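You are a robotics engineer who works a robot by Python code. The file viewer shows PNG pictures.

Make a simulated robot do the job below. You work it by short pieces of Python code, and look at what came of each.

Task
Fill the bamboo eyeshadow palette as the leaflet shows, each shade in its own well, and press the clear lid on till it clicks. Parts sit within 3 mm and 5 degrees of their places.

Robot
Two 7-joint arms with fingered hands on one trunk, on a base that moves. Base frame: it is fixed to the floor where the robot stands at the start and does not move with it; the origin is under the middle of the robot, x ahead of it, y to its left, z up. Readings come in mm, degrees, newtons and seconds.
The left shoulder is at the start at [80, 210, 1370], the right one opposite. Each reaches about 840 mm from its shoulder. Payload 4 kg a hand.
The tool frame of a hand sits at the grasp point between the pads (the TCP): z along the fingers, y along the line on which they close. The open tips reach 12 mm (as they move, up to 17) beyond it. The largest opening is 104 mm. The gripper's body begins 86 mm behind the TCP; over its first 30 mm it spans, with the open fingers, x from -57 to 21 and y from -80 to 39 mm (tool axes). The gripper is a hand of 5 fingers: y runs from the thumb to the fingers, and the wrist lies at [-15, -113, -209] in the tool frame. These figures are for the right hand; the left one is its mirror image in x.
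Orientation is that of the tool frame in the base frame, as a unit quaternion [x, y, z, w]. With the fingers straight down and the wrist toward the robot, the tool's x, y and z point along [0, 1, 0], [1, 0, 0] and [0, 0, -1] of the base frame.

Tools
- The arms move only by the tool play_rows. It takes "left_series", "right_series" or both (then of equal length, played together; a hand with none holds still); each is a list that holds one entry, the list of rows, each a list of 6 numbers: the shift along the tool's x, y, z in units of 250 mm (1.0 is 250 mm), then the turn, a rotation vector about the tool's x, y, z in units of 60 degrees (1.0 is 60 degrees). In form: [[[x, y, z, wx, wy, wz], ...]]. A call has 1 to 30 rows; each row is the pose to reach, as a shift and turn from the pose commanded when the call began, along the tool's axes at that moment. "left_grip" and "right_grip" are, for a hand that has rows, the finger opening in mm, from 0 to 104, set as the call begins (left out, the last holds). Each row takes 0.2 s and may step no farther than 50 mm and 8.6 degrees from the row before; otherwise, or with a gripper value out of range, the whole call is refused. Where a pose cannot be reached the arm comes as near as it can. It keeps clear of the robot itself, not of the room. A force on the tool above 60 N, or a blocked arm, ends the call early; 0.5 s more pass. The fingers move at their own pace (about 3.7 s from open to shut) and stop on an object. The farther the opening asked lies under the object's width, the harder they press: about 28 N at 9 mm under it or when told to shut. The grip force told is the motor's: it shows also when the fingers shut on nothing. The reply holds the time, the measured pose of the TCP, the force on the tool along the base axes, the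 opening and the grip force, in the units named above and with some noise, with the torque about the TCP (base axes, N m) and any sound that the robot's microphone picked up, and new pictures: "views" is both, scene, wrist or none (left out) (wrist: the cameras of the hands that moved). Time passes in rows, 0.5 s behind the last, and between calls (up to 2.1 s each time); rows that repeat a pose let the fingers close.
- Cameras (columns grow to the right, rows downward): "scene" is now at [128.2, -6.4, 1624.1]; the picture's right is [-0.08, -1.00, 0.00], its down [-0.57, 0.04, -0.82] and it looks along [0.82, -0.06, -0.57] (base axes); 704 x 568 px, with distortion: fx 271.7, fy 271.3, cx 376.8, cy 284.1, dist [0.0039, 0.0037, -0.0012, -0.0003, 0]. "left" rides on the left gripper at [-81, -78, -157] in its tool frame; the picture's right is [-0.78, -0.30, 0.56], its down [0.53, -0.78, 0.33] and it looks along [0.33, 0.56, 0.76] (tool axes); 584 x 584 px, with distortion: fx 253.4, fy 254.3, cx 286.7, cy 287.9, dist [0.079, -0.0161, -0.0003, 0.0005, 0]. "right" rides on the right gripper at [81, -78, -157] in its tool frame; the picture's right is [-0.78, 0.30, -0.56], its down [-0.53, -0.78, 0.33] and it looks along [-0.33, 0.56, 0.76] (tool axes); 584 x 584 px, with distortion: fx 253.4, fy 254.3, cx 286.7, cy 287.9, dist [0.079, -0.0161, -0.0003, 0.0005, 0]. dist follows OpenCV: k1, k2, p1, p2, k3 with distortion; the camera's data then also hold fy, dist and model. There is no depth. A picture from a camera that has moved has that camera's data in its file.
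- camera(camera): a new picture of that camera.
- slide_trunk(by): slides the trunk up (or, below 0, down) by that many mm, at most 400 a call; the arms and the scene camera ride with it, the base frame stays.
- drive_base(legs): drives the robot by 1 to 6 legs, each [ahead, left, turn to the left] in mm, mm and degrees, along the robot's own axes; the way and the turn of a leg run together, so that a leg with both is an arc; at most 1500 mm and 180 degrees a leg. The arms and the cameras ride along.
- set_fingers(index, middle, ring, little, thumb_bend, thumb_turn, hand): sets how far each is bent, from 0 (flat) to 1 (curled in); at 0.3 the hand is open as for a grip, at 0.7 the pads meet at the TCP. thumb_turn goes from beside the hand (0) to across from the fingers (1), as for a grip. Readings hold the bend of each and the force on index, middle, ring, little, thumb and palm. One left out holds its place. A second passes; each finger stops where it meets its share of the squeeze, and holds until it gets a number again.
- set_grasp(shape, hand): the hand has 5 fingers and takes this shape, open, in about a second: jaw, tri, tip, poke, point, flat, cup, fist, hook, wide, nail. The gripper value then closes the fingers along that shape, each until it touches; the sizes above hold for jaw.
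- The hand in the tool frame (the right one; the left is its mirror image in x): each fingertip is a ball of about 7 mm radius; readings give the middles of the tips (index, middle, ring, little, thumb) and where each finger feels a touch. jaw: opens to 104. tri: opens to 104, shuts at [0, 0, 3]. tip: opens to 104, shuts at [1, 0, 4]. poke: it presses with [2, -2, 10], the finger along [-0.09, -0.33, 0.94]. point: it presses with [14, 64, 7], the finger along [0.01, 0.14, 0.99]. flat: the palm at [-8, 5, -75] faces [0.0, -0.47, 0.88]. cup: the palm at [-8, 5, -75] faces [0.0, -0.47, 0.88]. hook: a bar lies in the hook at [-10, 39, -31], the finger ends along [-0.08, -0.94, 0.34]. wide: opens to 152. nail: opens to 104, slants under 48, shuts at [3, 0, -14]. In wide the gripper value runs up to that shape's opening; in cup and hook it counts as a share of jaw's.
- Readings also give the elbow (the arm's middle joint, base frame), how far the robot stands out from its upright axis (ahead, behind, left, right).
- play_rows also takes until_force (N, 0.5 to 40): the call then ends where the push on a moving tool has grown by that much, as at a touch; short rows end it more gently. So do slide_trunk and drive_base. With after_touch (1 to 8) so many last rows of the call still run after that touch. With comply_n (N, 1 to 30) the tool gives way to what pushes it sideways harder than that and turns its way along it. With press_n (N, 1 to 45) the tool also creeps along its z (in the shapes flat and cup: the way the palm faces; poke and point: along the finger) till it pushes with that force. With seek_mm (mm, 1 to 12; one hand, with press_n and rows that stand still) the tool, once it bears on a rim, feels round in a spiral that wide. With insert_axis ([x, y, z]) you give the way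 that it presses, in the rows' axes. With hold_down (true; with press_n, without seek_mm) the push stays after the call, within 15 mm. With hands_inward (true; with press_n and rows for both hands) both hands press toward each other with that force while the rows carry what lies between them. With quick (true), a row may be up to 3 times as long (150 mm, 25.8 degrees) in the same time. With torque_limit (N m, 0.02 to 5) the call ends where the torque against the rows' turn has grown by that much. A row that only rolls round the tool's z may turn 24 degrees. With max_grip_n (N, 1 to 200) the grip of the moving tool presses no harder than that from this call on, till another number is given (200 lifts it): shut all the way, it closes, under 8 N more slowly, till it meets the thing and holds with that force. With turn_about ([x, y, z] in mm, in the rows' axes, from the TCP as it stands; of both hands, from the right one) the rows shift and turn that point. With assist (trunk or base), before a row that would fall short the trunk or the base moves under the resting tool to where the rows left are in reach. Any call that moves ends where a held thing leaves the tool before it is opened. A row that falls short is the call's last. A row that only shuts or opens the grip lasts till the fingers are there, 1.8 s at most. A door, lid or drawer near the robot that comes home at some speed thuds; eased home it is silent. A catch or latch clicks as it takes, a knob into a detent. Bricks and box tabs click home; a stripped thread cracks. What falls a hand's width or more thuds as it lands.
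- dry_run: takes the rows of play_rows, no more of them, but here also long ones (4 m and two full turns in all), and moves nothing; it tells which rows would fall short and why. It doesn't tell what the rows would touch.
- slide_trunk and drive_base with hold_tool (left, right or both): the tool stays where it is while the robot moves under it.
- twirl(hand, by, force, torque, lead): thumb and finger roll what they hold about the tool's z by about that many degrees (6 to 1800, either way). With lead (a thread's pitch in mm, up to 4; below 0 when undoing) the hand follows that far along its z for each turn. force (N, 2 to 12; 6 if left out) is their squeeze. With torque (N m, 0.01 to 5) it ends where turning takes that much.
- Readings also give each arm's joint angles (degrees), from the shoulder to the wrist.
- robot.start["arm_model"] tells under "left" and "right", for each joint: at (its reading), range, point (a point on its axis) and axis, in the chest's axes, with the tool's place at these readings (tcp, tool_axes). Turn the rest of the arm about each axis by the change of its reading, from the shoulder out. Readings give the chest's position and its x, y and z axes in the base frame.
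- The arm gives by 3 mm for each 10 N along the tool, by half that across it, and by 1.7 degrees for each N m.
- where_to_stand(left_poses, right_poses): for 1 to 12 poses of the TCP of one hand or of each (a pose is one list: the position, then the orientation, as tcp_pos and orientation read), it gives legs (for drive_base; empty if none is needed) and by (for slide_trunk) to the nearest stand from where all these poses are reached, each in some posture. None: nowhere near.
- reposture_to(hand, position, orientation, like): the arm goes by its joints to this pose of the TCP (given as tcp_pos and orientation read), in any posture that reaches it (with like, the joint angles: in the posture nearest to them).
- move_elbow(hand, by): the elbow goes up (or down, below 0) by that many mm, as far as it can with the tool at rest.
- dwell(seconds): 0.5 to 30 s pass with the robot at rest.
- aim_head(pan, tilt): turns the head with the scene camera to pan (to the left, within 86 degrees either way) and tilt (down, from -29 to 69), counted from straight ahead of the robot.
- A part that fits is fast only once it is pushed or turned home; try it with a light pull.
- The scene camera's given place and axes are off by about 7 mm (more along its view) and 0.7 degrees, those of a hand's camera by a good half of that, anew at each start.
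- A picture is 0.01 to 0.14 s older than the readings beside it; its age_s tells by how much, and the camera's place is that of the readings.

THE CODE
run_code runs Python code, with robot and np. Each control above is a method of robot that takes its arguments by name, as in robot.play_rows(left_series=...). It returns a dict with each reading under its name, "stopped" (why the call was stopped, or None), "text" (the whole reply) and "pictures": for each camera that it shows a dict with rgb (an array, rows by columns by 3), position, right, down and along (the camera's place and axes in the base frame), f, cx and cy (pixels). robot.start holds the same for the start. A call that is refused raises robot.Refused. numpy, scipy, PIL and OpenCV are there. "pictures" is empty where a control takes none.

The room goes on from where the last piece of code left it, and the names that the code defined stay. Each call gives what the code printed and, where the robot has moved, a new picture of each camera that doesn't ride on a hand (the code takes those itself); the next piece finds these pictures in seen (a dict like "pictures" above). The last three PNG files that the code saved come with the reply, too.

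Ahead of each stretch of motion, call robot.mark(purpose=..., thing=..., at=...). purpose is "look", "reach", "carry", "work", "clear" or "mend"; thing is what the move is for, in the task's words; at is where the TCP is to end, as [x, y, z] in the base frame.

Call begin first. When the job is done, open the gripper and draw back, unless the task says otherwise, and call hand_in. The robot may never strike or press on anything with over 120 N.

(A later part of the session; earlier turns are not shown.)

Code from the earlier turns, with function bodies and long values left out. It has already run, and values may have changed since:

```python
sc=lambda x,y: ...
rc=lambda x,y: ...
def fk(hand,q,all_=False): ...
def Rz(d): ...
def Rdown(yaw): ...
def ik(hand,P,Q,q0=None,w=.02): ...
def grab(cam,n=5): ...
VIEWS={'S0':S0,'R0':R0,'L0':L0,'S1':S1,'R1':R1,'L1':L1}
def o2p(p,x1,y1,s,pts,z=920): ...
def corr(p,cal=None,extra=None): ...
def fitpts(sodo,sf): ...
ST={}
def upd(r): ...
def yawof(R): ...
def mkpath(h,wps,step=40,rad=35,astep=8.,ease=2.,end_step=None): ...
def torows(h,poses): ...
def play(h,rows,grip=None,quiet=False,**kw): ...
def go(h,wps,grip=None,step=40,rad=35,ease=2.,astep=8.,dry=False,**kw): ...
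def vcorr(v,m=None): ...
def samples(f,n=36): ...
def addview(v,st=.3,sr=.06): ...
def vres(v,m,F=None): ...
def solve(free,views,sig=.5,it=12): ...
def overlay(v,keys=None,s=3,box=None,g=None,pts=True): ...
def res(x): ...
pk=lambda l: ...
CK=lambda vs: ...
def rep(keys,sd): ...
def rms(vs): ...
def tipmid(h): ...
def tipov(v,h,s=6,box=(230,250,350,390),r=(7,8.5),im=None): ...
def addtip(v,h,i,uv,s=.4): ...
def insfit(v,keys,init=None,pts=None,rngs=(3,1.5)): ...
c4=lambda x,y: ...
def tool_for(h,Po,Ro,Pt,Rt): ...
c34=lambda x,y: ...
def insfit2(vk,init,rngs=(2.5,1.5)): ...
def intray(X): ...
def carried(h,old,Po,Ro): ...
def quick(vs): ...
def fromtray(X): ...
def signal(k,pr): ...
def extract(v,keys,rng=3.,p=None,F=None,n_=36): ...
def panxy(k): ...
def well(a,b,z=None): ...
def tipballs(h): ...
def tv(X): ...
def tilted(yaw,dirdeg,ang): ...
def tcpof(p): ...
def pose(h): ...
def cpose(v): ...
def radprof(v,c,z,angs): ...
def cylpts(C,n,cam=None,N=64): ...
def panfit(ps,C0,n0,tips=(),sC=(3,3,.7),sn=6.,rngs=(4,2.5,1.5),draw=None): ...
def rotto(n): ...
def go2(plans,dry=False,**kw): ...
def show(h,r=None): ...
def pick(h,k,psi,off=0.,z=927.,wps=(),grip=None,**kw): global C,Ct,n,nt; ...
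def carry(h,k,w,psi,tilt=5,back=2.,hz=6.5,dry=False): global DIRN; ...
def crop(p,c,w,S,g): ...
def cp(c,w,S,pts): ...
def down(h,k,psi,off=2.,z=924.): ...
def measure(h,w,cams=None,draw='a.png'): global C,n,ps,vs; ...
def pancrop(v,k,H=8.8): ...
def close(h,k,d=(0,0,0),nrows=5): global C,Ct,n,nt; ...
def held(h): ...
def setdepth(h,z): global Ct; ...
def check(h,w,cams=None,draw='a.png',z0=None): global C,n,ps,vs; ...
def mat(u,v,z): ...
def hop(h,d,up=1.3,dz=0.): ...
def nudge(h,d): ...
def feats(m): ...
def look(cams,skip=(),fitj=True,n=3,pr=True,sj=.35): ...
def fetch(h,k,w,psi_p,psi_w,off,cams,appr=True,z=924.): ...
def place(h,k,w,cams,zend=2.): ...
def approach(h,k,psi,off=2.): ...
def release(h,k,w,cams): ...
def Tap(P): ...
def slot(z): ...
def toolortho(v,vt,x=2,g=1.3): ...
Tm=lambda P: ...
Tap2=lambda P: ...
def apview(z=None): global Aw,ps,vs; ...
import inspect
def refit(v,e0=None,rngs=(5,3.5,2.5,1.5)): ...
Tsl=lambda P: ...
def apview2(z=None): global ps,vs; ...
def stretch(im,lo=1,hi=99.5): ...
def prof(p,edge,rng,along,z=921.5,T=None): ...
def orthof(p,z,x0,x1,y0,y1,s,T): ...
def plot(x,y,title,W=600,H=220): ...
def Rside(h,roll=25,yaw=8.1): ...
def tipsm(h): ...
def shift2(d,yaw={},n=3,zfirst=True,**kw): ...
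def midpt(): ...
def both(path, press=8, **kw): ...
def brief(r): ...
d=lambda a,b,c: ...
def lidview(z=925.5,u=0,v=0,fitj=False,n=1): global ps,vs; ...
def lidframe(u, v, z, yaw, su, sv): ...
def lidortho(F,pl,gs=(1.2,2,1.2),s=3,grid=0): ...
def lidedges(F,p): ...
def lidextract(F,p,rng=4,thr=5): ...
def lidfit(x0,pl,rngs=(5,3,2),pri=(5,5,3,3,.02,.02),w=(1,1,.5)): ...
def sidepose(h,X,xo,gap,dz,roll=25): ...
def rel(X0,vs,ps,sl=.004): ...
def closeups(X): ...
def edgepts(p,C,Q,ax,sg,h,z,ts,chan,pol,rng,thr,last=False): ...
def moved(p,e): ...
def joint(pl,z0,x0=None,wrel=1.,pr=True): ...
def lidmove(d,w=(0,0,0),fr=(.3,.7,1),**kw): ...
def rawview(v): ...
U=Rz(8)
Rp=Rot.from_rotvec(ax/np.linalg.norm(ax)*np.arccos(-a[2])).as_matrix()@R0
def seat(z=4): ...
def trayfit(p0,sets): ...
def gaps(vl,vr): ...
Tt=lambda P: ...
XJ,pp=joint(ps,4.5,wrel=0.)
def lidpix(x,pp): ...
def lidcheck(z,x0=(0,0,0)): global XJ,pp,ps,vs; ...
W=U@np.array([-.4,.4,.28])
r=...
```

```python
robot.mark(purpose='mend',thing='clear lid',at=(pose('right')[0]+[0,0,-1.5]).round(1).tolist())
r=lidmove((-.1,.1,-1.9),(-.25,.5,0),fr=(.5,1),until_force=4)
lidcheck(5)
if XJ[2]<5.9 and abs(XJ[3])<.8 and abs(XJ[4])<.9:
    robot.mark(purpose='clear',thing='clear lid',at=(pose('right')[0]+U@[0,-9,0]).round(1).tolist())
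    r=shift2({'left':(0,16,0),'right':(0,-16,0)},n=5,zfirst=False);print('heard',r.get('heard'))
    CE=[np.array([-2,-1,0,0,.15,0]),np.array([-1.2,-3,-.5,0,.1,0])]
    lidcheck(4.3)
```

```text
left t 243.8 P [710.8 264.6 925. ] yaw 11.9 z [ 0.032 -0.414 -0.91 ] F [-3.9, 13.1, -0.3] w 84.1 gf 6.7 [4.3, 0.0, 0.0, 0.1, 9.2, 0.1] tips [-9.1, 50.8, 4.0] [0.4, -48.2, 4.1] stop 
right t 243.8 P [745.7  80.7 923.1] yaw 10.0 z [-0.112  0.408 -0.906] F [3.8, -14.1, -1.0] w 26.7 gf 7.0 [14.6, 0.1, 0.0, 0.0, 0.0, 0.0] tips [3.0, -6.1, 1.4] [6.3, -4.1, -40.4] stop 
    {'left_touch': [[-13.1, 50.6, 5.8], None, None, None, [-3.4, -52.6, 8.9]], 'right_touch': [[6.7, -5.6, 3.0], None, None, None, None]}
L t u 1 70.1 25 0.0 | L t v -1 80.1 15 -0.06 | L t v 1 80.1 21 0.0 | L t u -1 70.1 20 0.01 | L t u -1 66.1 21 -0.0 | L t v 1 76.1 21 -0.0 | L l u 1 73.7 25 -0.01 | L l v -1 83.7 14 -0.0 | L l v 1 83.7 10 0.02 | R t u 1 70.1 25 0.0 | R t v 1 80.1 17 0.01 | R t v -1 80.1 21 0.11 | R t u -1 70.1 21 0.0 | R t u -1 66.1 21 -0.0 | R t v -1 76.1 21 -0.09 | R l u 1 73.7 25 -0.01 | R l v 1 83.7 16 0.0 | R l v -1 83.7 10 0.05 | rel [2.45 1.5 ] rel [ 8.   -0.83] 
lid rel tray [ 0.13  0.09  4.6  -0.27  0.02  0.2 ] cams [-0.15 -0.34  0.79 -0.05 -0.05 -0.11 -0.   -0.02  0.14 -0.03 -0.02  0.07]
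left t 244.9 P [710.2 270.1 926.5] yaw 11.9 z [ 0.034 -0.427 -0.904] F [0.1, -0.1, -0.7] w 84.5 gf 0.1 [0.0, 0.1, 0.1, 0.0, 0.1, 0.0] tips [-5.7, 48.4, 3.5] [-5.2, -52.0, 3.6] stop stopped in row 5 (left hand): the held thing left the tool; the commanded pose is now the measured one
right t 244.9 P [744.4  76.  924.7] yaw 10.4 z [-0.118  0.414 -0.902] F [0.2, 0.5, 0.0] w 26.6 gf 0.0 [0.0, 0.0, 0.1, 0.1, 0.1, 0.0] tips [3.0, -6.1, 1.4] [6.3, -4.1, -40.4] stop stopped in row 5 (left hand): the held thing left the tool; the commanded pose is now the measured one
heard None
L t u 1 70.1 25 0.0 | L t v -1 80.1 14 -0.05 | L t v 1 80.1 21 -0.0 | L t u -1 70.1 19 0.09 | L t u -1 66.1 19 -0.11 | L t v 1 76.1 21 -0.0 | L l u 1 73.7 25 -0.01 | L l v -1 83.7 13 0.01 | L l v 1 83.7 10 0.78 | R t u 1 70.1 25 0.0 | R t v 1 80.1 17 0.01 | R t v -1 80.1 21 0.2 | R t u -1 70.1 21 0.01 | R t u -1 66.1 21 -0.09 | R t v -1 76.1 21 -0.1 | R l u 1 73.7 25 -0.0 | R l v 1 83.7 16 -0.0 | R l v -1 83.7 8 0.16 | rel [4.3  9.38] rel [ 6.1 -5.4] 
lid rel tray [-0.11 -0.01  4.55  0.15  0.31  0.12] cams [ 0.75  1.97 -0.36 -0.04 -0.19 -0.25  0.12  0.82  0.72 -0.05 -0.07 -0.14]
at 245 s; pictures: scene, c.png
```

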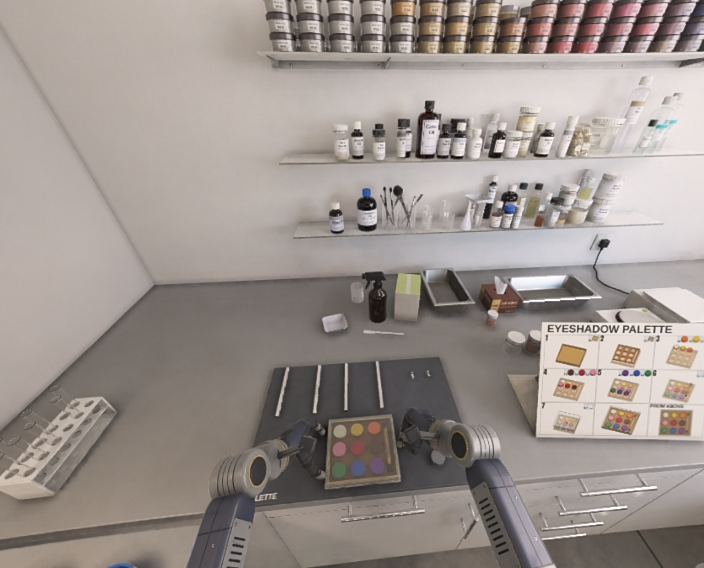

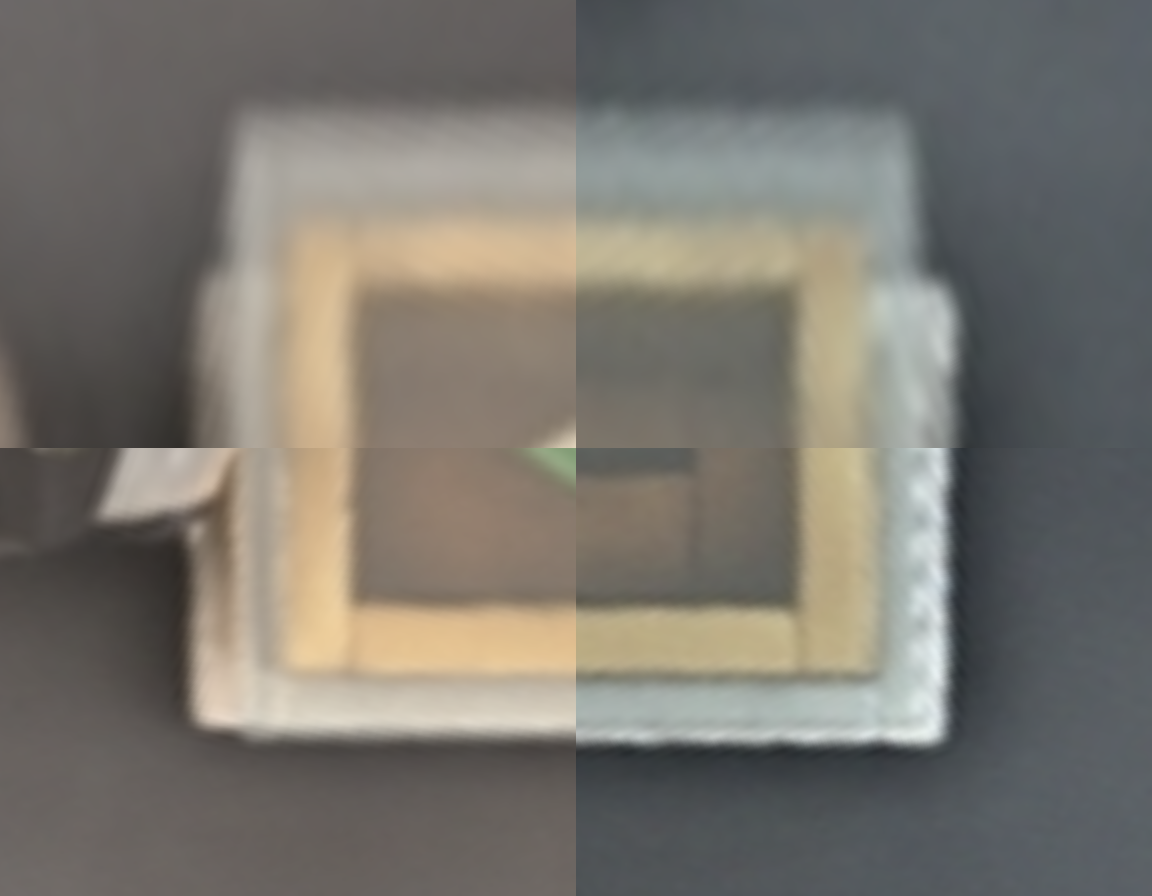

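```python
PL,RL=pose('left');PR,RR=pose('right')
TCc=np.array([726.3,170.,929.3]);Pp=TCc+[0,0,18]-Rp@[2,-2,10]
plans={'left':([(PL+U@[0,20,0],RL),(PL+U@[-3,58,35],RL)],None,0,dict(step=16,rad=8)),
       'right':([(PR+U@[0,-13,3],RR),(PR+U@[0,-10,44],RR),(Pp+[0,0,12],Rp),(Pp,Rp)],None,0,dict(step=24,rad=16))}
print(go2(plans,dry=True))
robot.mark(purpose='reach',thing='clear lid',at=Pp.round(1).tolist())
r=go2(plans);print('heard',r.get('heard'))
r=upd(robot.set_grasp(shape='poke',hand='right'));print('heard',r.get('heard'))
vs,ps=look(['left','right'],n=3,fitj=False,pr=False)
exec(inspect.getsource(gaps).replace('TC','TCt'))
ps=gaps(*vs);seat()
P,R=pose('right');print(tv(P+R@[2,-2,10]-TCc))
```

```text
({'left': 7, 'right': 9}, 'every row is in reach\nleft fingertips at the last pose, as now bent (base frame): [[748.0, 331.0, 958.0], [693.0, 356.0, 1001.0], [685.0, 373.0, 1002.0], [681.0, 385.0, 1003.0], [650.0, 312.0, 964.0]]\nright fingertips at the last pose, as now bent (base frame): [[721.0, 168.0, 954.0], [709.0, 150.0, 998.0], [706.0, 133.0, 1003.0], [700.0, 122.0, 1006.0], [709.0, 166.0, 994.0]]')
left t 247.1 P [698.2 328.4 961.7] yaw 12.1 z [ 0.035 -0.426 -0.904] F [-0.2, 0.0, 0.2] w 85.0 gf 0.1 [0.0, 0.0, 0.0, 0.0, 0.1, 0.0] tips [-5.7, 48.4, 3.5] [-10.3, -50.6, 3.2] stop 
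right t 247.1 P [724.9 164.5 957. ] yaw 6.9 z [ 0.314  0.136 -0.939] F [-0.1, 0.4, -0.1] w 26.6 gf 0.0 [0.0, 0.0, 0.0, 0.1, 0.1, 0.1] tips [3.0, -6.1, 1.4] [6.3, -4.1, -40.4] stop 
heard None
heard None
u 1 70.1 29 0.01 | v -1 80.1 5 -0.02 | u -1 66.1 17 0.0 | v 1 76.1 25 -0.01 | [ 0.43  1.19 -0.03 -0.21  0.06 -0.15]
u 1 70.1 20 -0.01 | v -1 80.1 19 0.0 | u -1 66.1 29 -0.0 | v 1 80.1 25 0.01 | [-0.58  0.51  0.53 -0.12 -0.   -0.26]
   L far-left excess 2.08 k 0.67 z 3.10
   L far-right excess 2.49 k 0.67 z 3.70
   L right-far excess 1.55 k 1.12 z 1.38
   R far-left excess 5.18 k 1.32 z 3.93
   R right-near excess 4.33 k 0.93 z 4.67
[-0.52561038 -2.61300382 17.92834791]
at 248 s; pictures: scene, b.png, c.png
```

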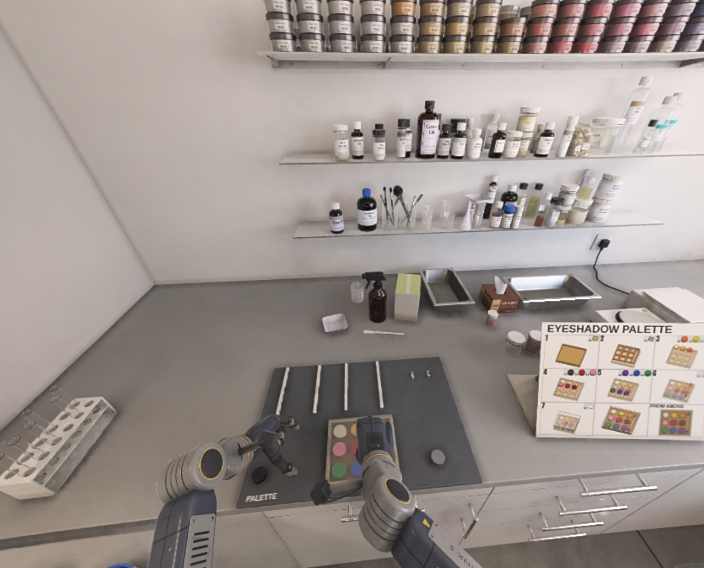

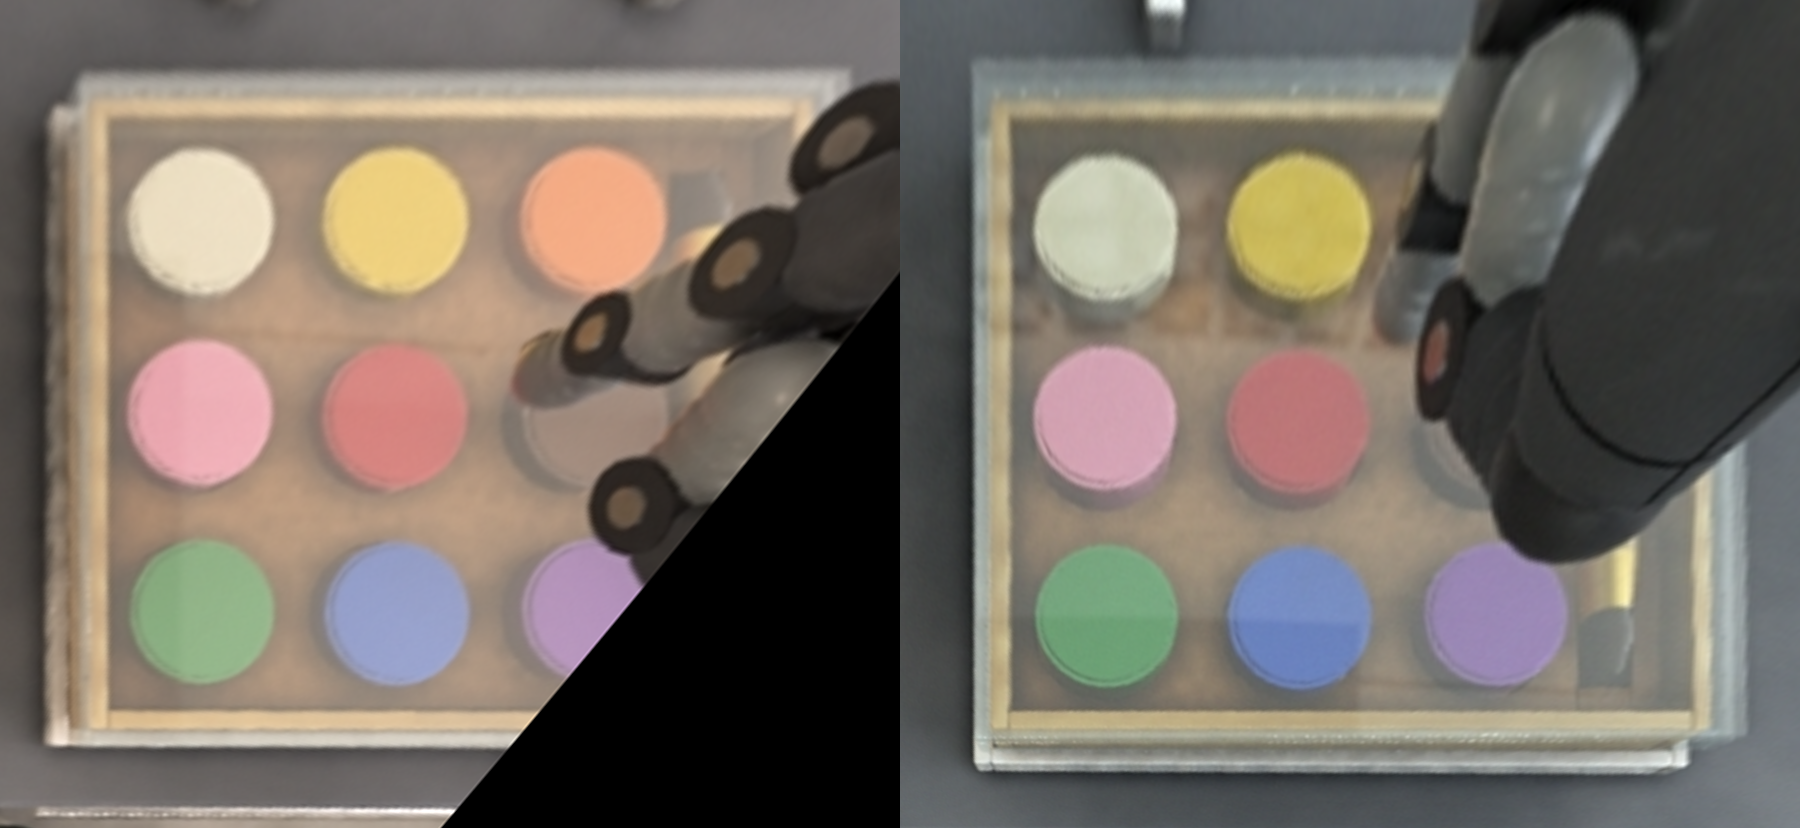

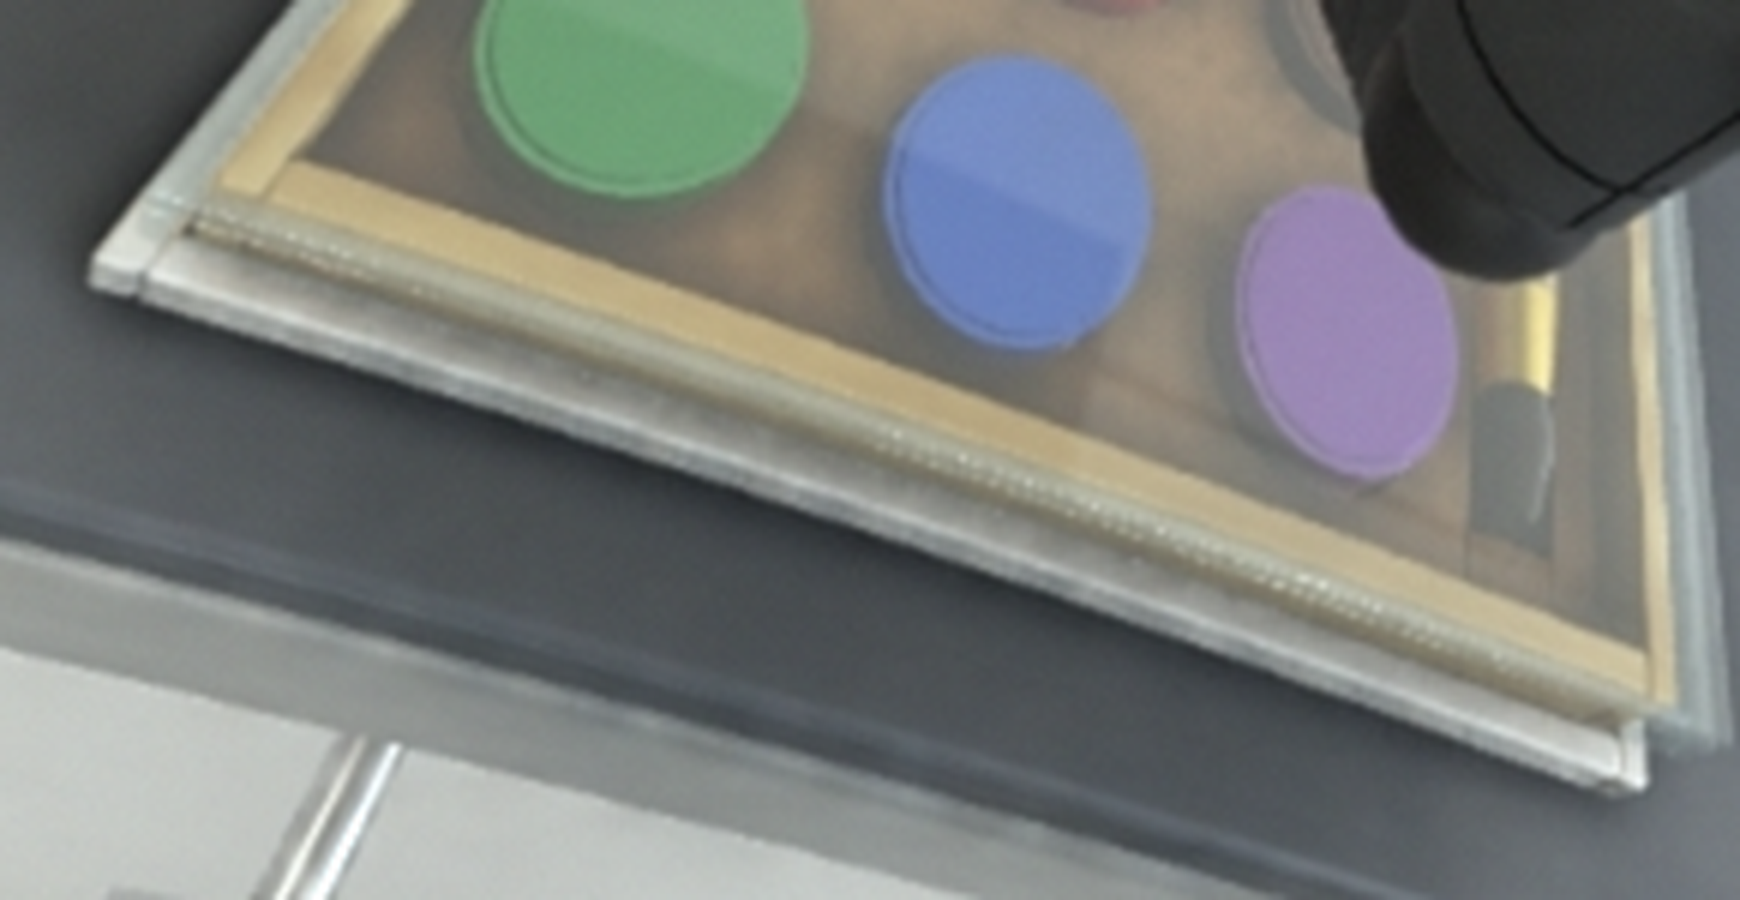

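```python
P,R=pose('right')
robot.mark(purpose='work',thing='clear lid',at=(P+[0,2,-18]).round(1).tolist())
r=play('right',torows('right',[(P+[0,2*f,-14*f],R) for f in(.35,.75,1)]));print('heard',r.get('heard'))
r=play('right',[[0.]*6]*7,press_n=15);print('heard',r.get('heard'))
vs,ps=look(['left','right'],n=3,fitj=False,pr=False);ps=gaps(*vs);seat()
```

```text
right t 249.0 P [725.3 168.  943.8] yaw 7.0 z [ 0.313  0.138 -0.94 ] F [-0.1, 0.8, 0.7] w 0.0 gf 0.2 [0.0, 0.0, 0.0, 0.0, 0.0, 0.1] tips [3.5, -0.5, 1.9] [5.8, -3.0, -40.8] stop 
heard None
right t 250.6 P [724.9 168.5 940. ] yaw 7.0 z [ 0.325  0.149 -0.934] F [-0.9, -1.0, 15.7] w 0.0 gf 0.0 [15.4, 0.1, 0.1, 0.0, 0.0, 0.0] tips [1.4, 1.4, 3.3] [5.8, -3.0, -40.8] stop 
    {'left_mean force': [0.39, 0.02, -0.01], 'right_mean force': [-0.82, -0.85, 11.63], 'right_touch': [[-0.8, 4.0, 9.8], None, None, None, None]}
heard None
u 1 70.1 29 0.02 | v -1 80.1 8 -0.02 | u -1 66.1 17 -0.0 | v 1 76.1 25 -0.01 | [ 0.31  1.11 -0.09 -0.2   0.05 -0.12]
u 1 70.1 20 0.01 | v -1 80.1 19 -0.0 | u -1 66.1 29 0.0 | v 1 80.1 25 -0.0 | [-0.32  0.17 -1.1  -0.09 -0.27 -0.04]
   L far-left excess 2.20 k 0.68 z 3.26
   L far-right excess 2.40 k 0.68 z 3.55
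   L right-far excess 3.98 k 1.13 z 3.52
   R far-left excess 5.71 k 1.52 z 3.77
   R right-near excess 4.13 k 1.06 z 3.89
at 251 s; pictures: scene, b.png, c.png
```

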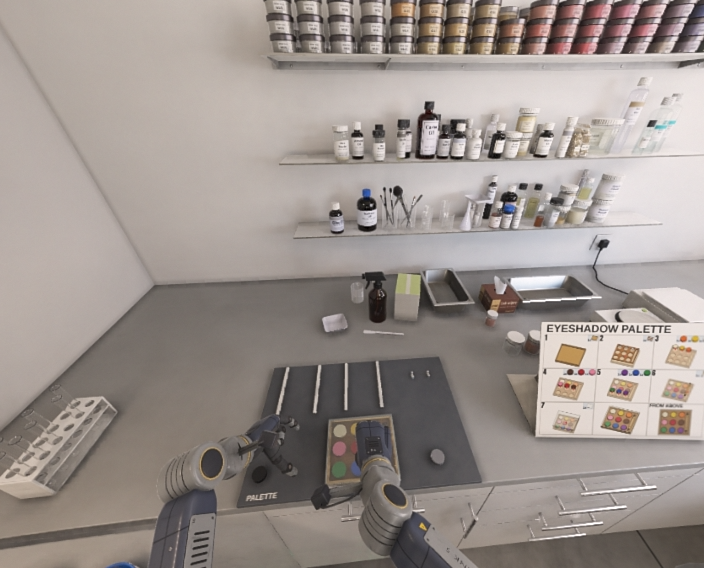

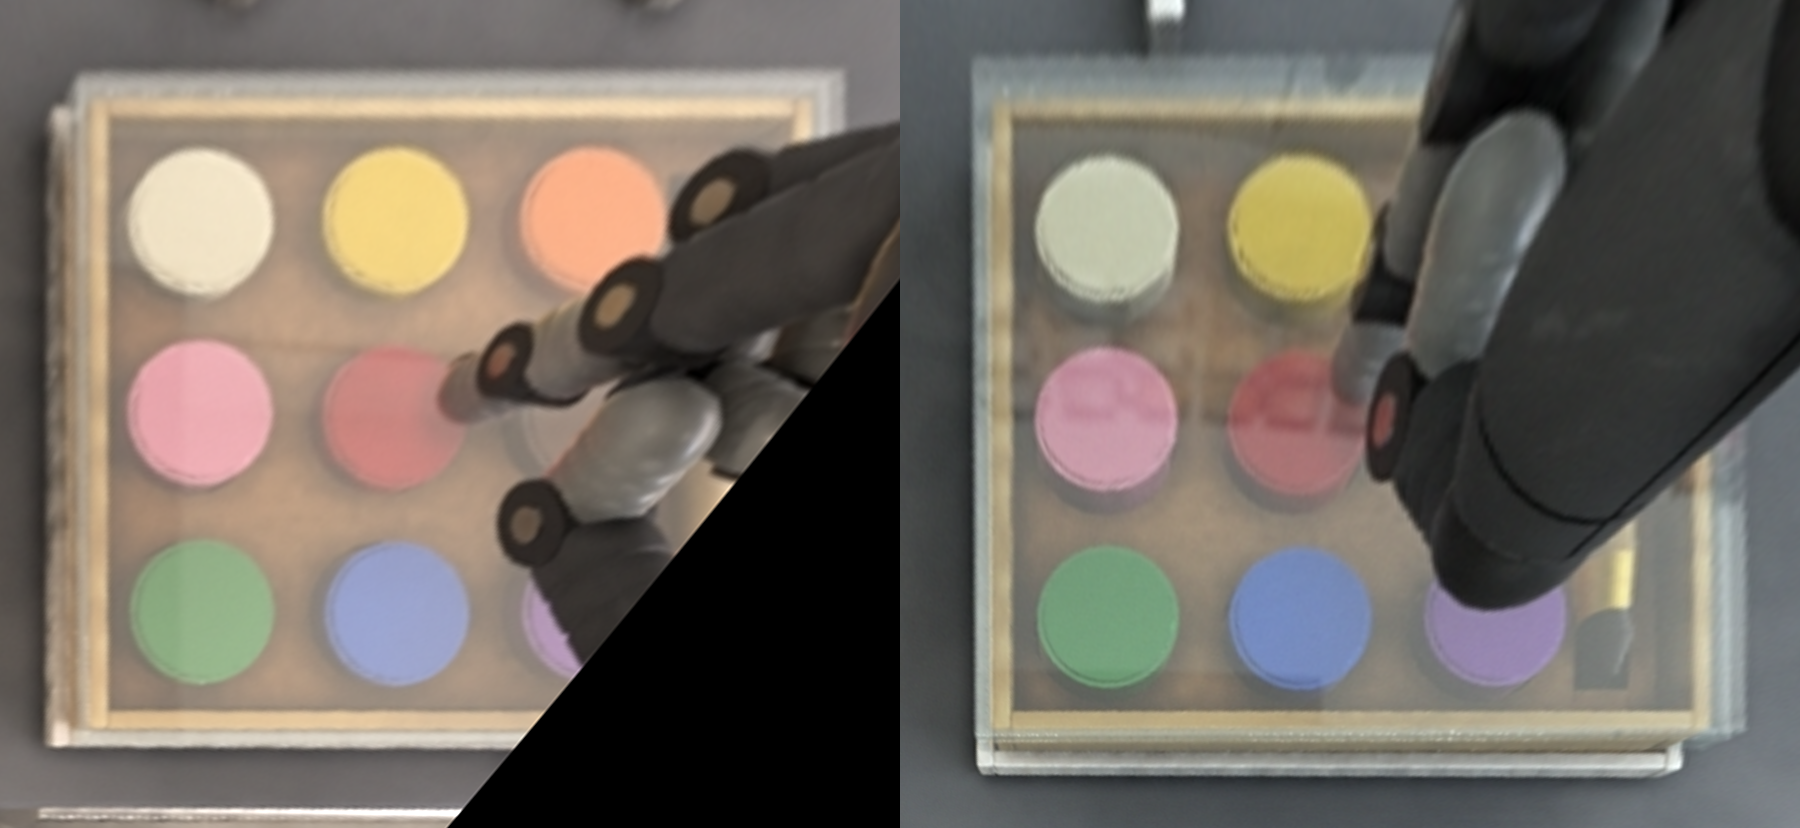

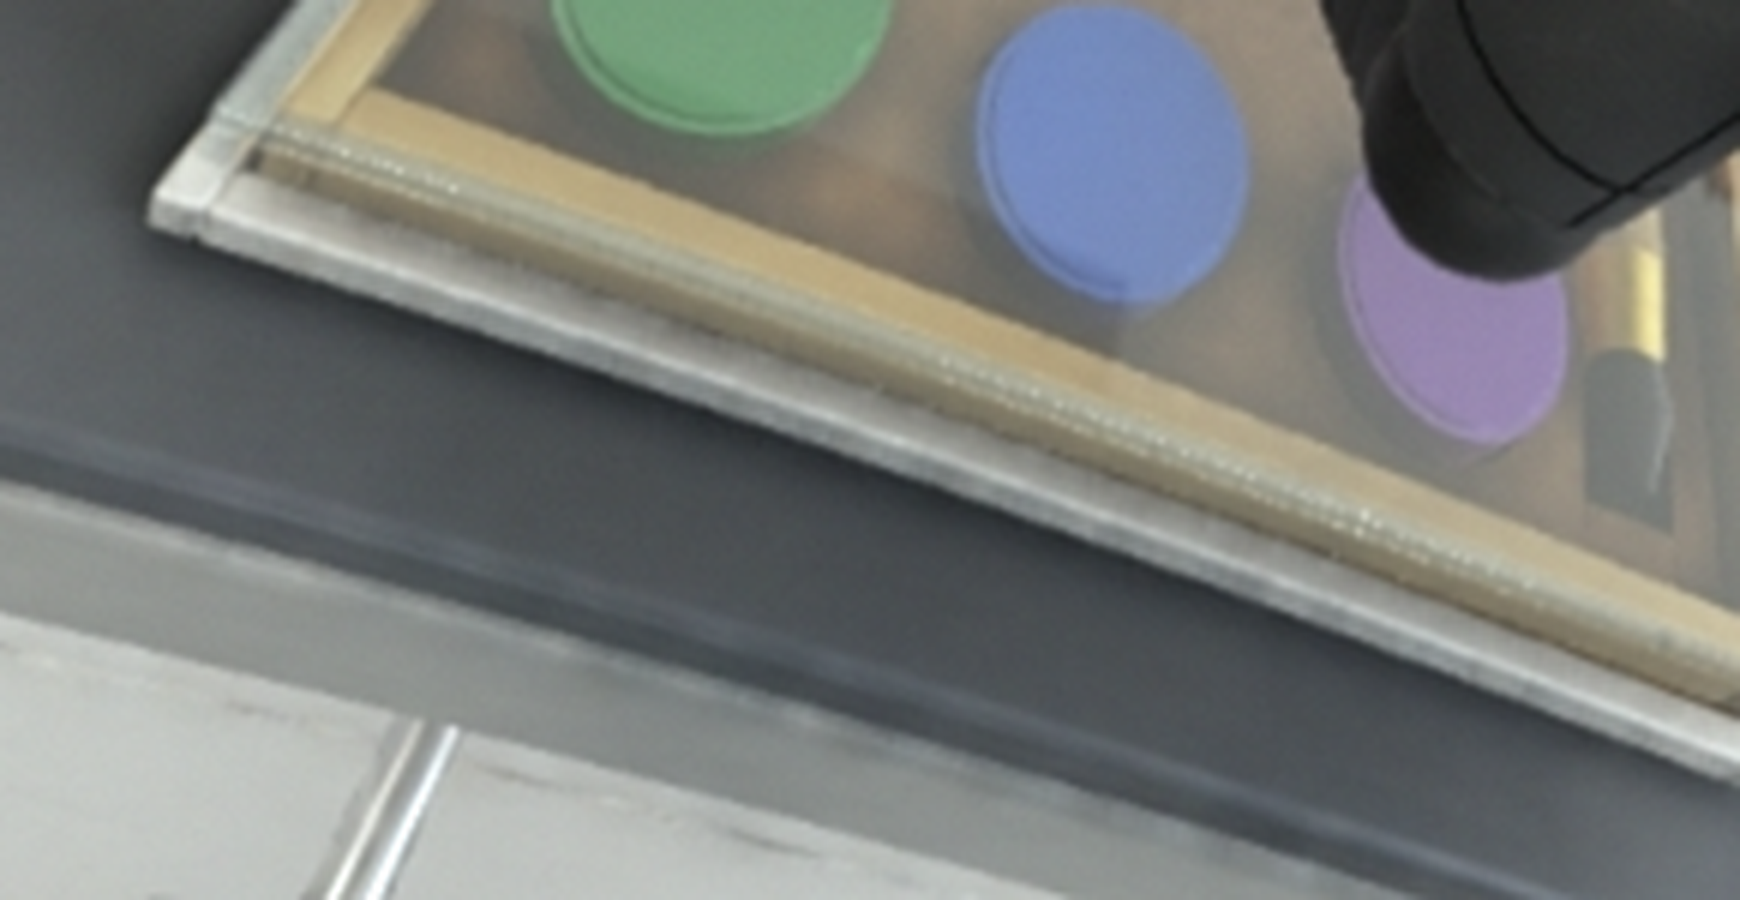

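```python
print([(v,VIEWS[v]['r']) for v in list(VIEWS)[-60:] if len(VIEWS[v].get('r',{}))>3])
P,R=pose('right')
robot.mark(purpose='work',thing='clear lid',at=(P+[0,0,-1]).round(1).tolist())
r=play('right',torows('right',[(P+[-1,-1,0],R)]*6),press_n=32);print('heard',r.get('heard'))
vs,ps=look(['left','right'],n=3,fitj=False,pr=False);ps=gaps(*vs);seat()
```

```text
[]
right t 252.3 P [724.3 169.4 938.9] yaw 6.9 z [ 0.344  0.156 -0.926] F [-1.4, -2.6, 32.4] w 0.0 gf 0.1 [33.2, 0.1, 0.0, 0.0, 0.0, 0.0] tips [2.5, 2.0, 2.7] [5.8, -3.0, -40.8] stop 
    {'left_mean force': [0.03, 0.17, 0.22], 'right_mean force': [-1.76, -2.74, 29.96], 'right_touch': [[-2.2, 4.5, 10.3], None, None, None, None], 'heard': 'snap'}
heard snap
u 1 70.1 29 -0.01 | v -1 80.1 9 0.07 | u -1 66.1 17 0.02 | v 1 76.1 25 0.01 | [ 0.29  1.13  0.14 -0.2   0.08 -0.09]
u 1 70.1 20 -0.01 | v -1 80.1 19 0.03 | u -1 66.1 29 -0.0 | v 1 80.1 25 0.01 | [ 0.07 -0.39  0.    0.1   0.01 -0.04]
   L far-left excess 1.41 k 0.68 z 2.08
   L far-right excess 1.72 k 0.68 z 2.52
   L right-far excess 3.34 k 1.12 z 2.99
   R far-left excess 4.36 k 1.56 z 2.80
   R right-near excess 3.36 k 1.07 z 3.14
at 252 s; pictures: scene, b.png, c.png
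```

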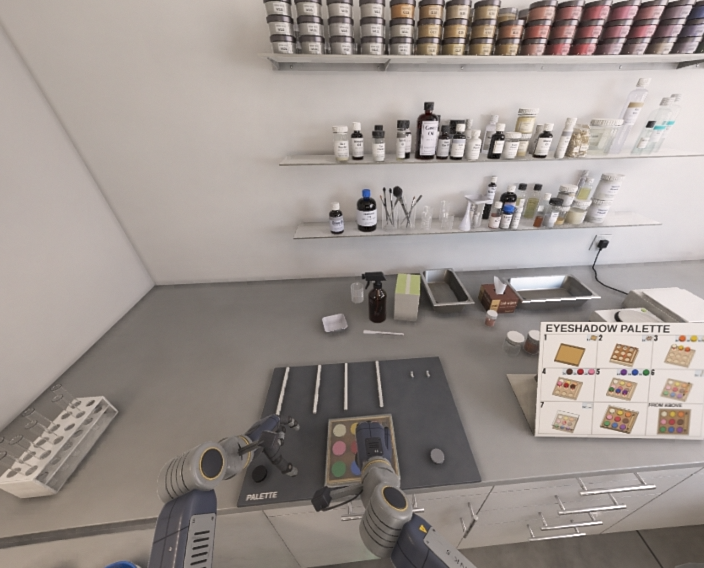

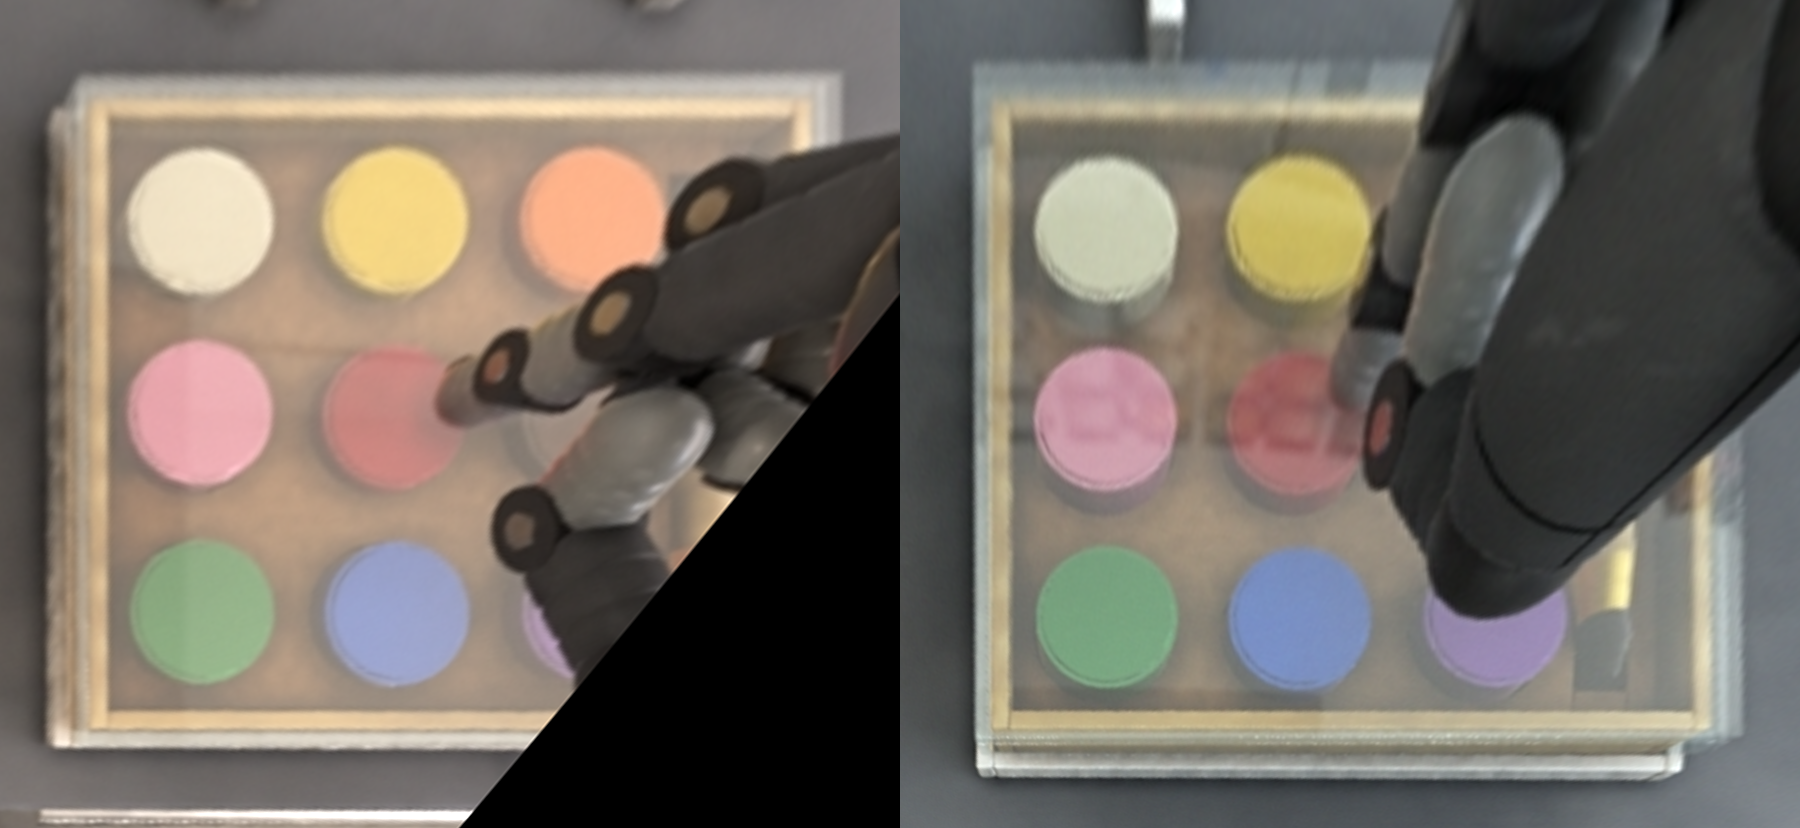

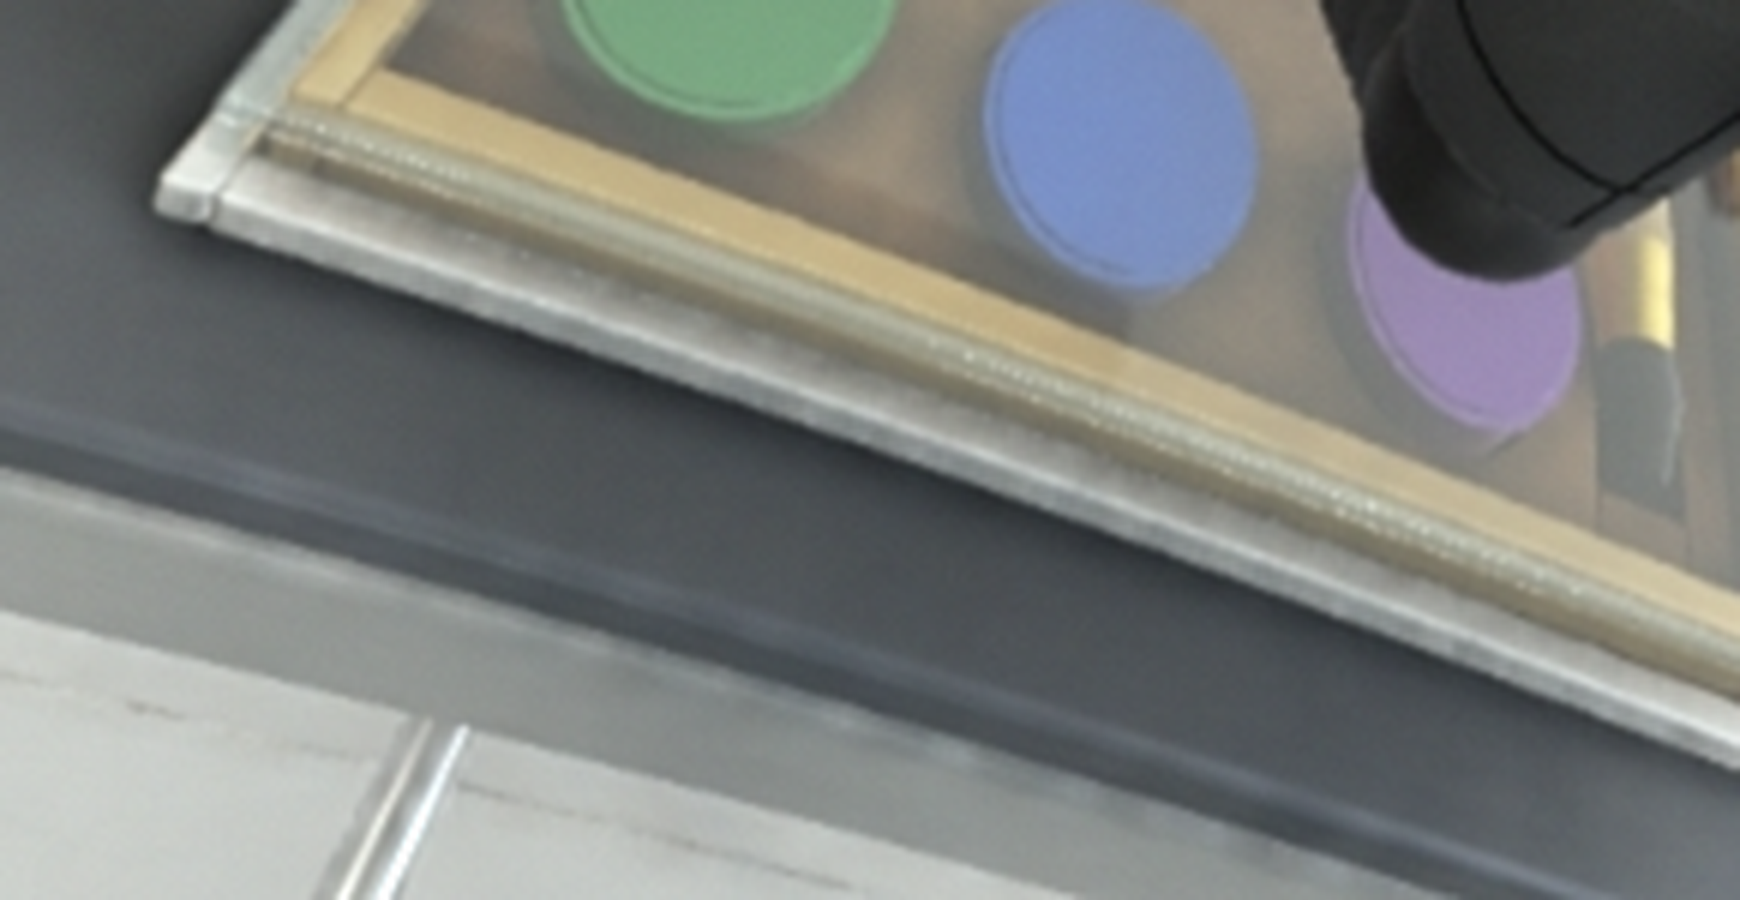

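```python
PR,RR=pose('right')
robot.mark(purpose='clear',thing='clear lid',at=(PR+[0,0,27]).round(1).tolist())
r=play('right',torows('right',[(PR+[0,0,z],RR) for z in(7,18,32,45)]));print('heard',r.get('heard'))
vs,ps=look(['left','right'],n=4,fitj=False,pr=False);ps=gaps(*vs);seat()
```

```text
right t 253.6 P [726.2 166.6 963.1] yaw 7.0 z [ 0.312  0.139 -0.94 ] F [0.2, 0.2, 0.2] w 0.0 gf 0.0 [0.1, 0.1, 0.1, 0.0, 0.0, 0.0] tips [2.0, 0.8, 3.0] [5.8, -3.0, -40.8] stop 
heard None
u 1 70.1 29 -0.01 | v -1 80.1 9 -0.01 | u -1 66.1 17 -0.0 | v 1 76.1 25 -0.0 | [-0.2   0.62 -0.06 -0.08 -0.05 -0.08]
u 1 70.1 20 -0.02 | v -1 80.1 19 0.0 | u -1 66.1 29 -0.0 | v 1 80.1 25 0.0 | [-2.22 -0.51  0.67  0.06 -0.2  -0.12]
   L far-left excess 1.39 k 0.67 z 2.06
   L far-right excess 1.80 k 0.67 z 2.66
   L right-far excess 3.22 k 1.13 z 2.86
   R far-left excess 3.57 k 1.26 z 2.83
   R right-near excess 2.87 k 0.88 z 3.25
at 254 s; pictures: scene, b.png, c.png
```

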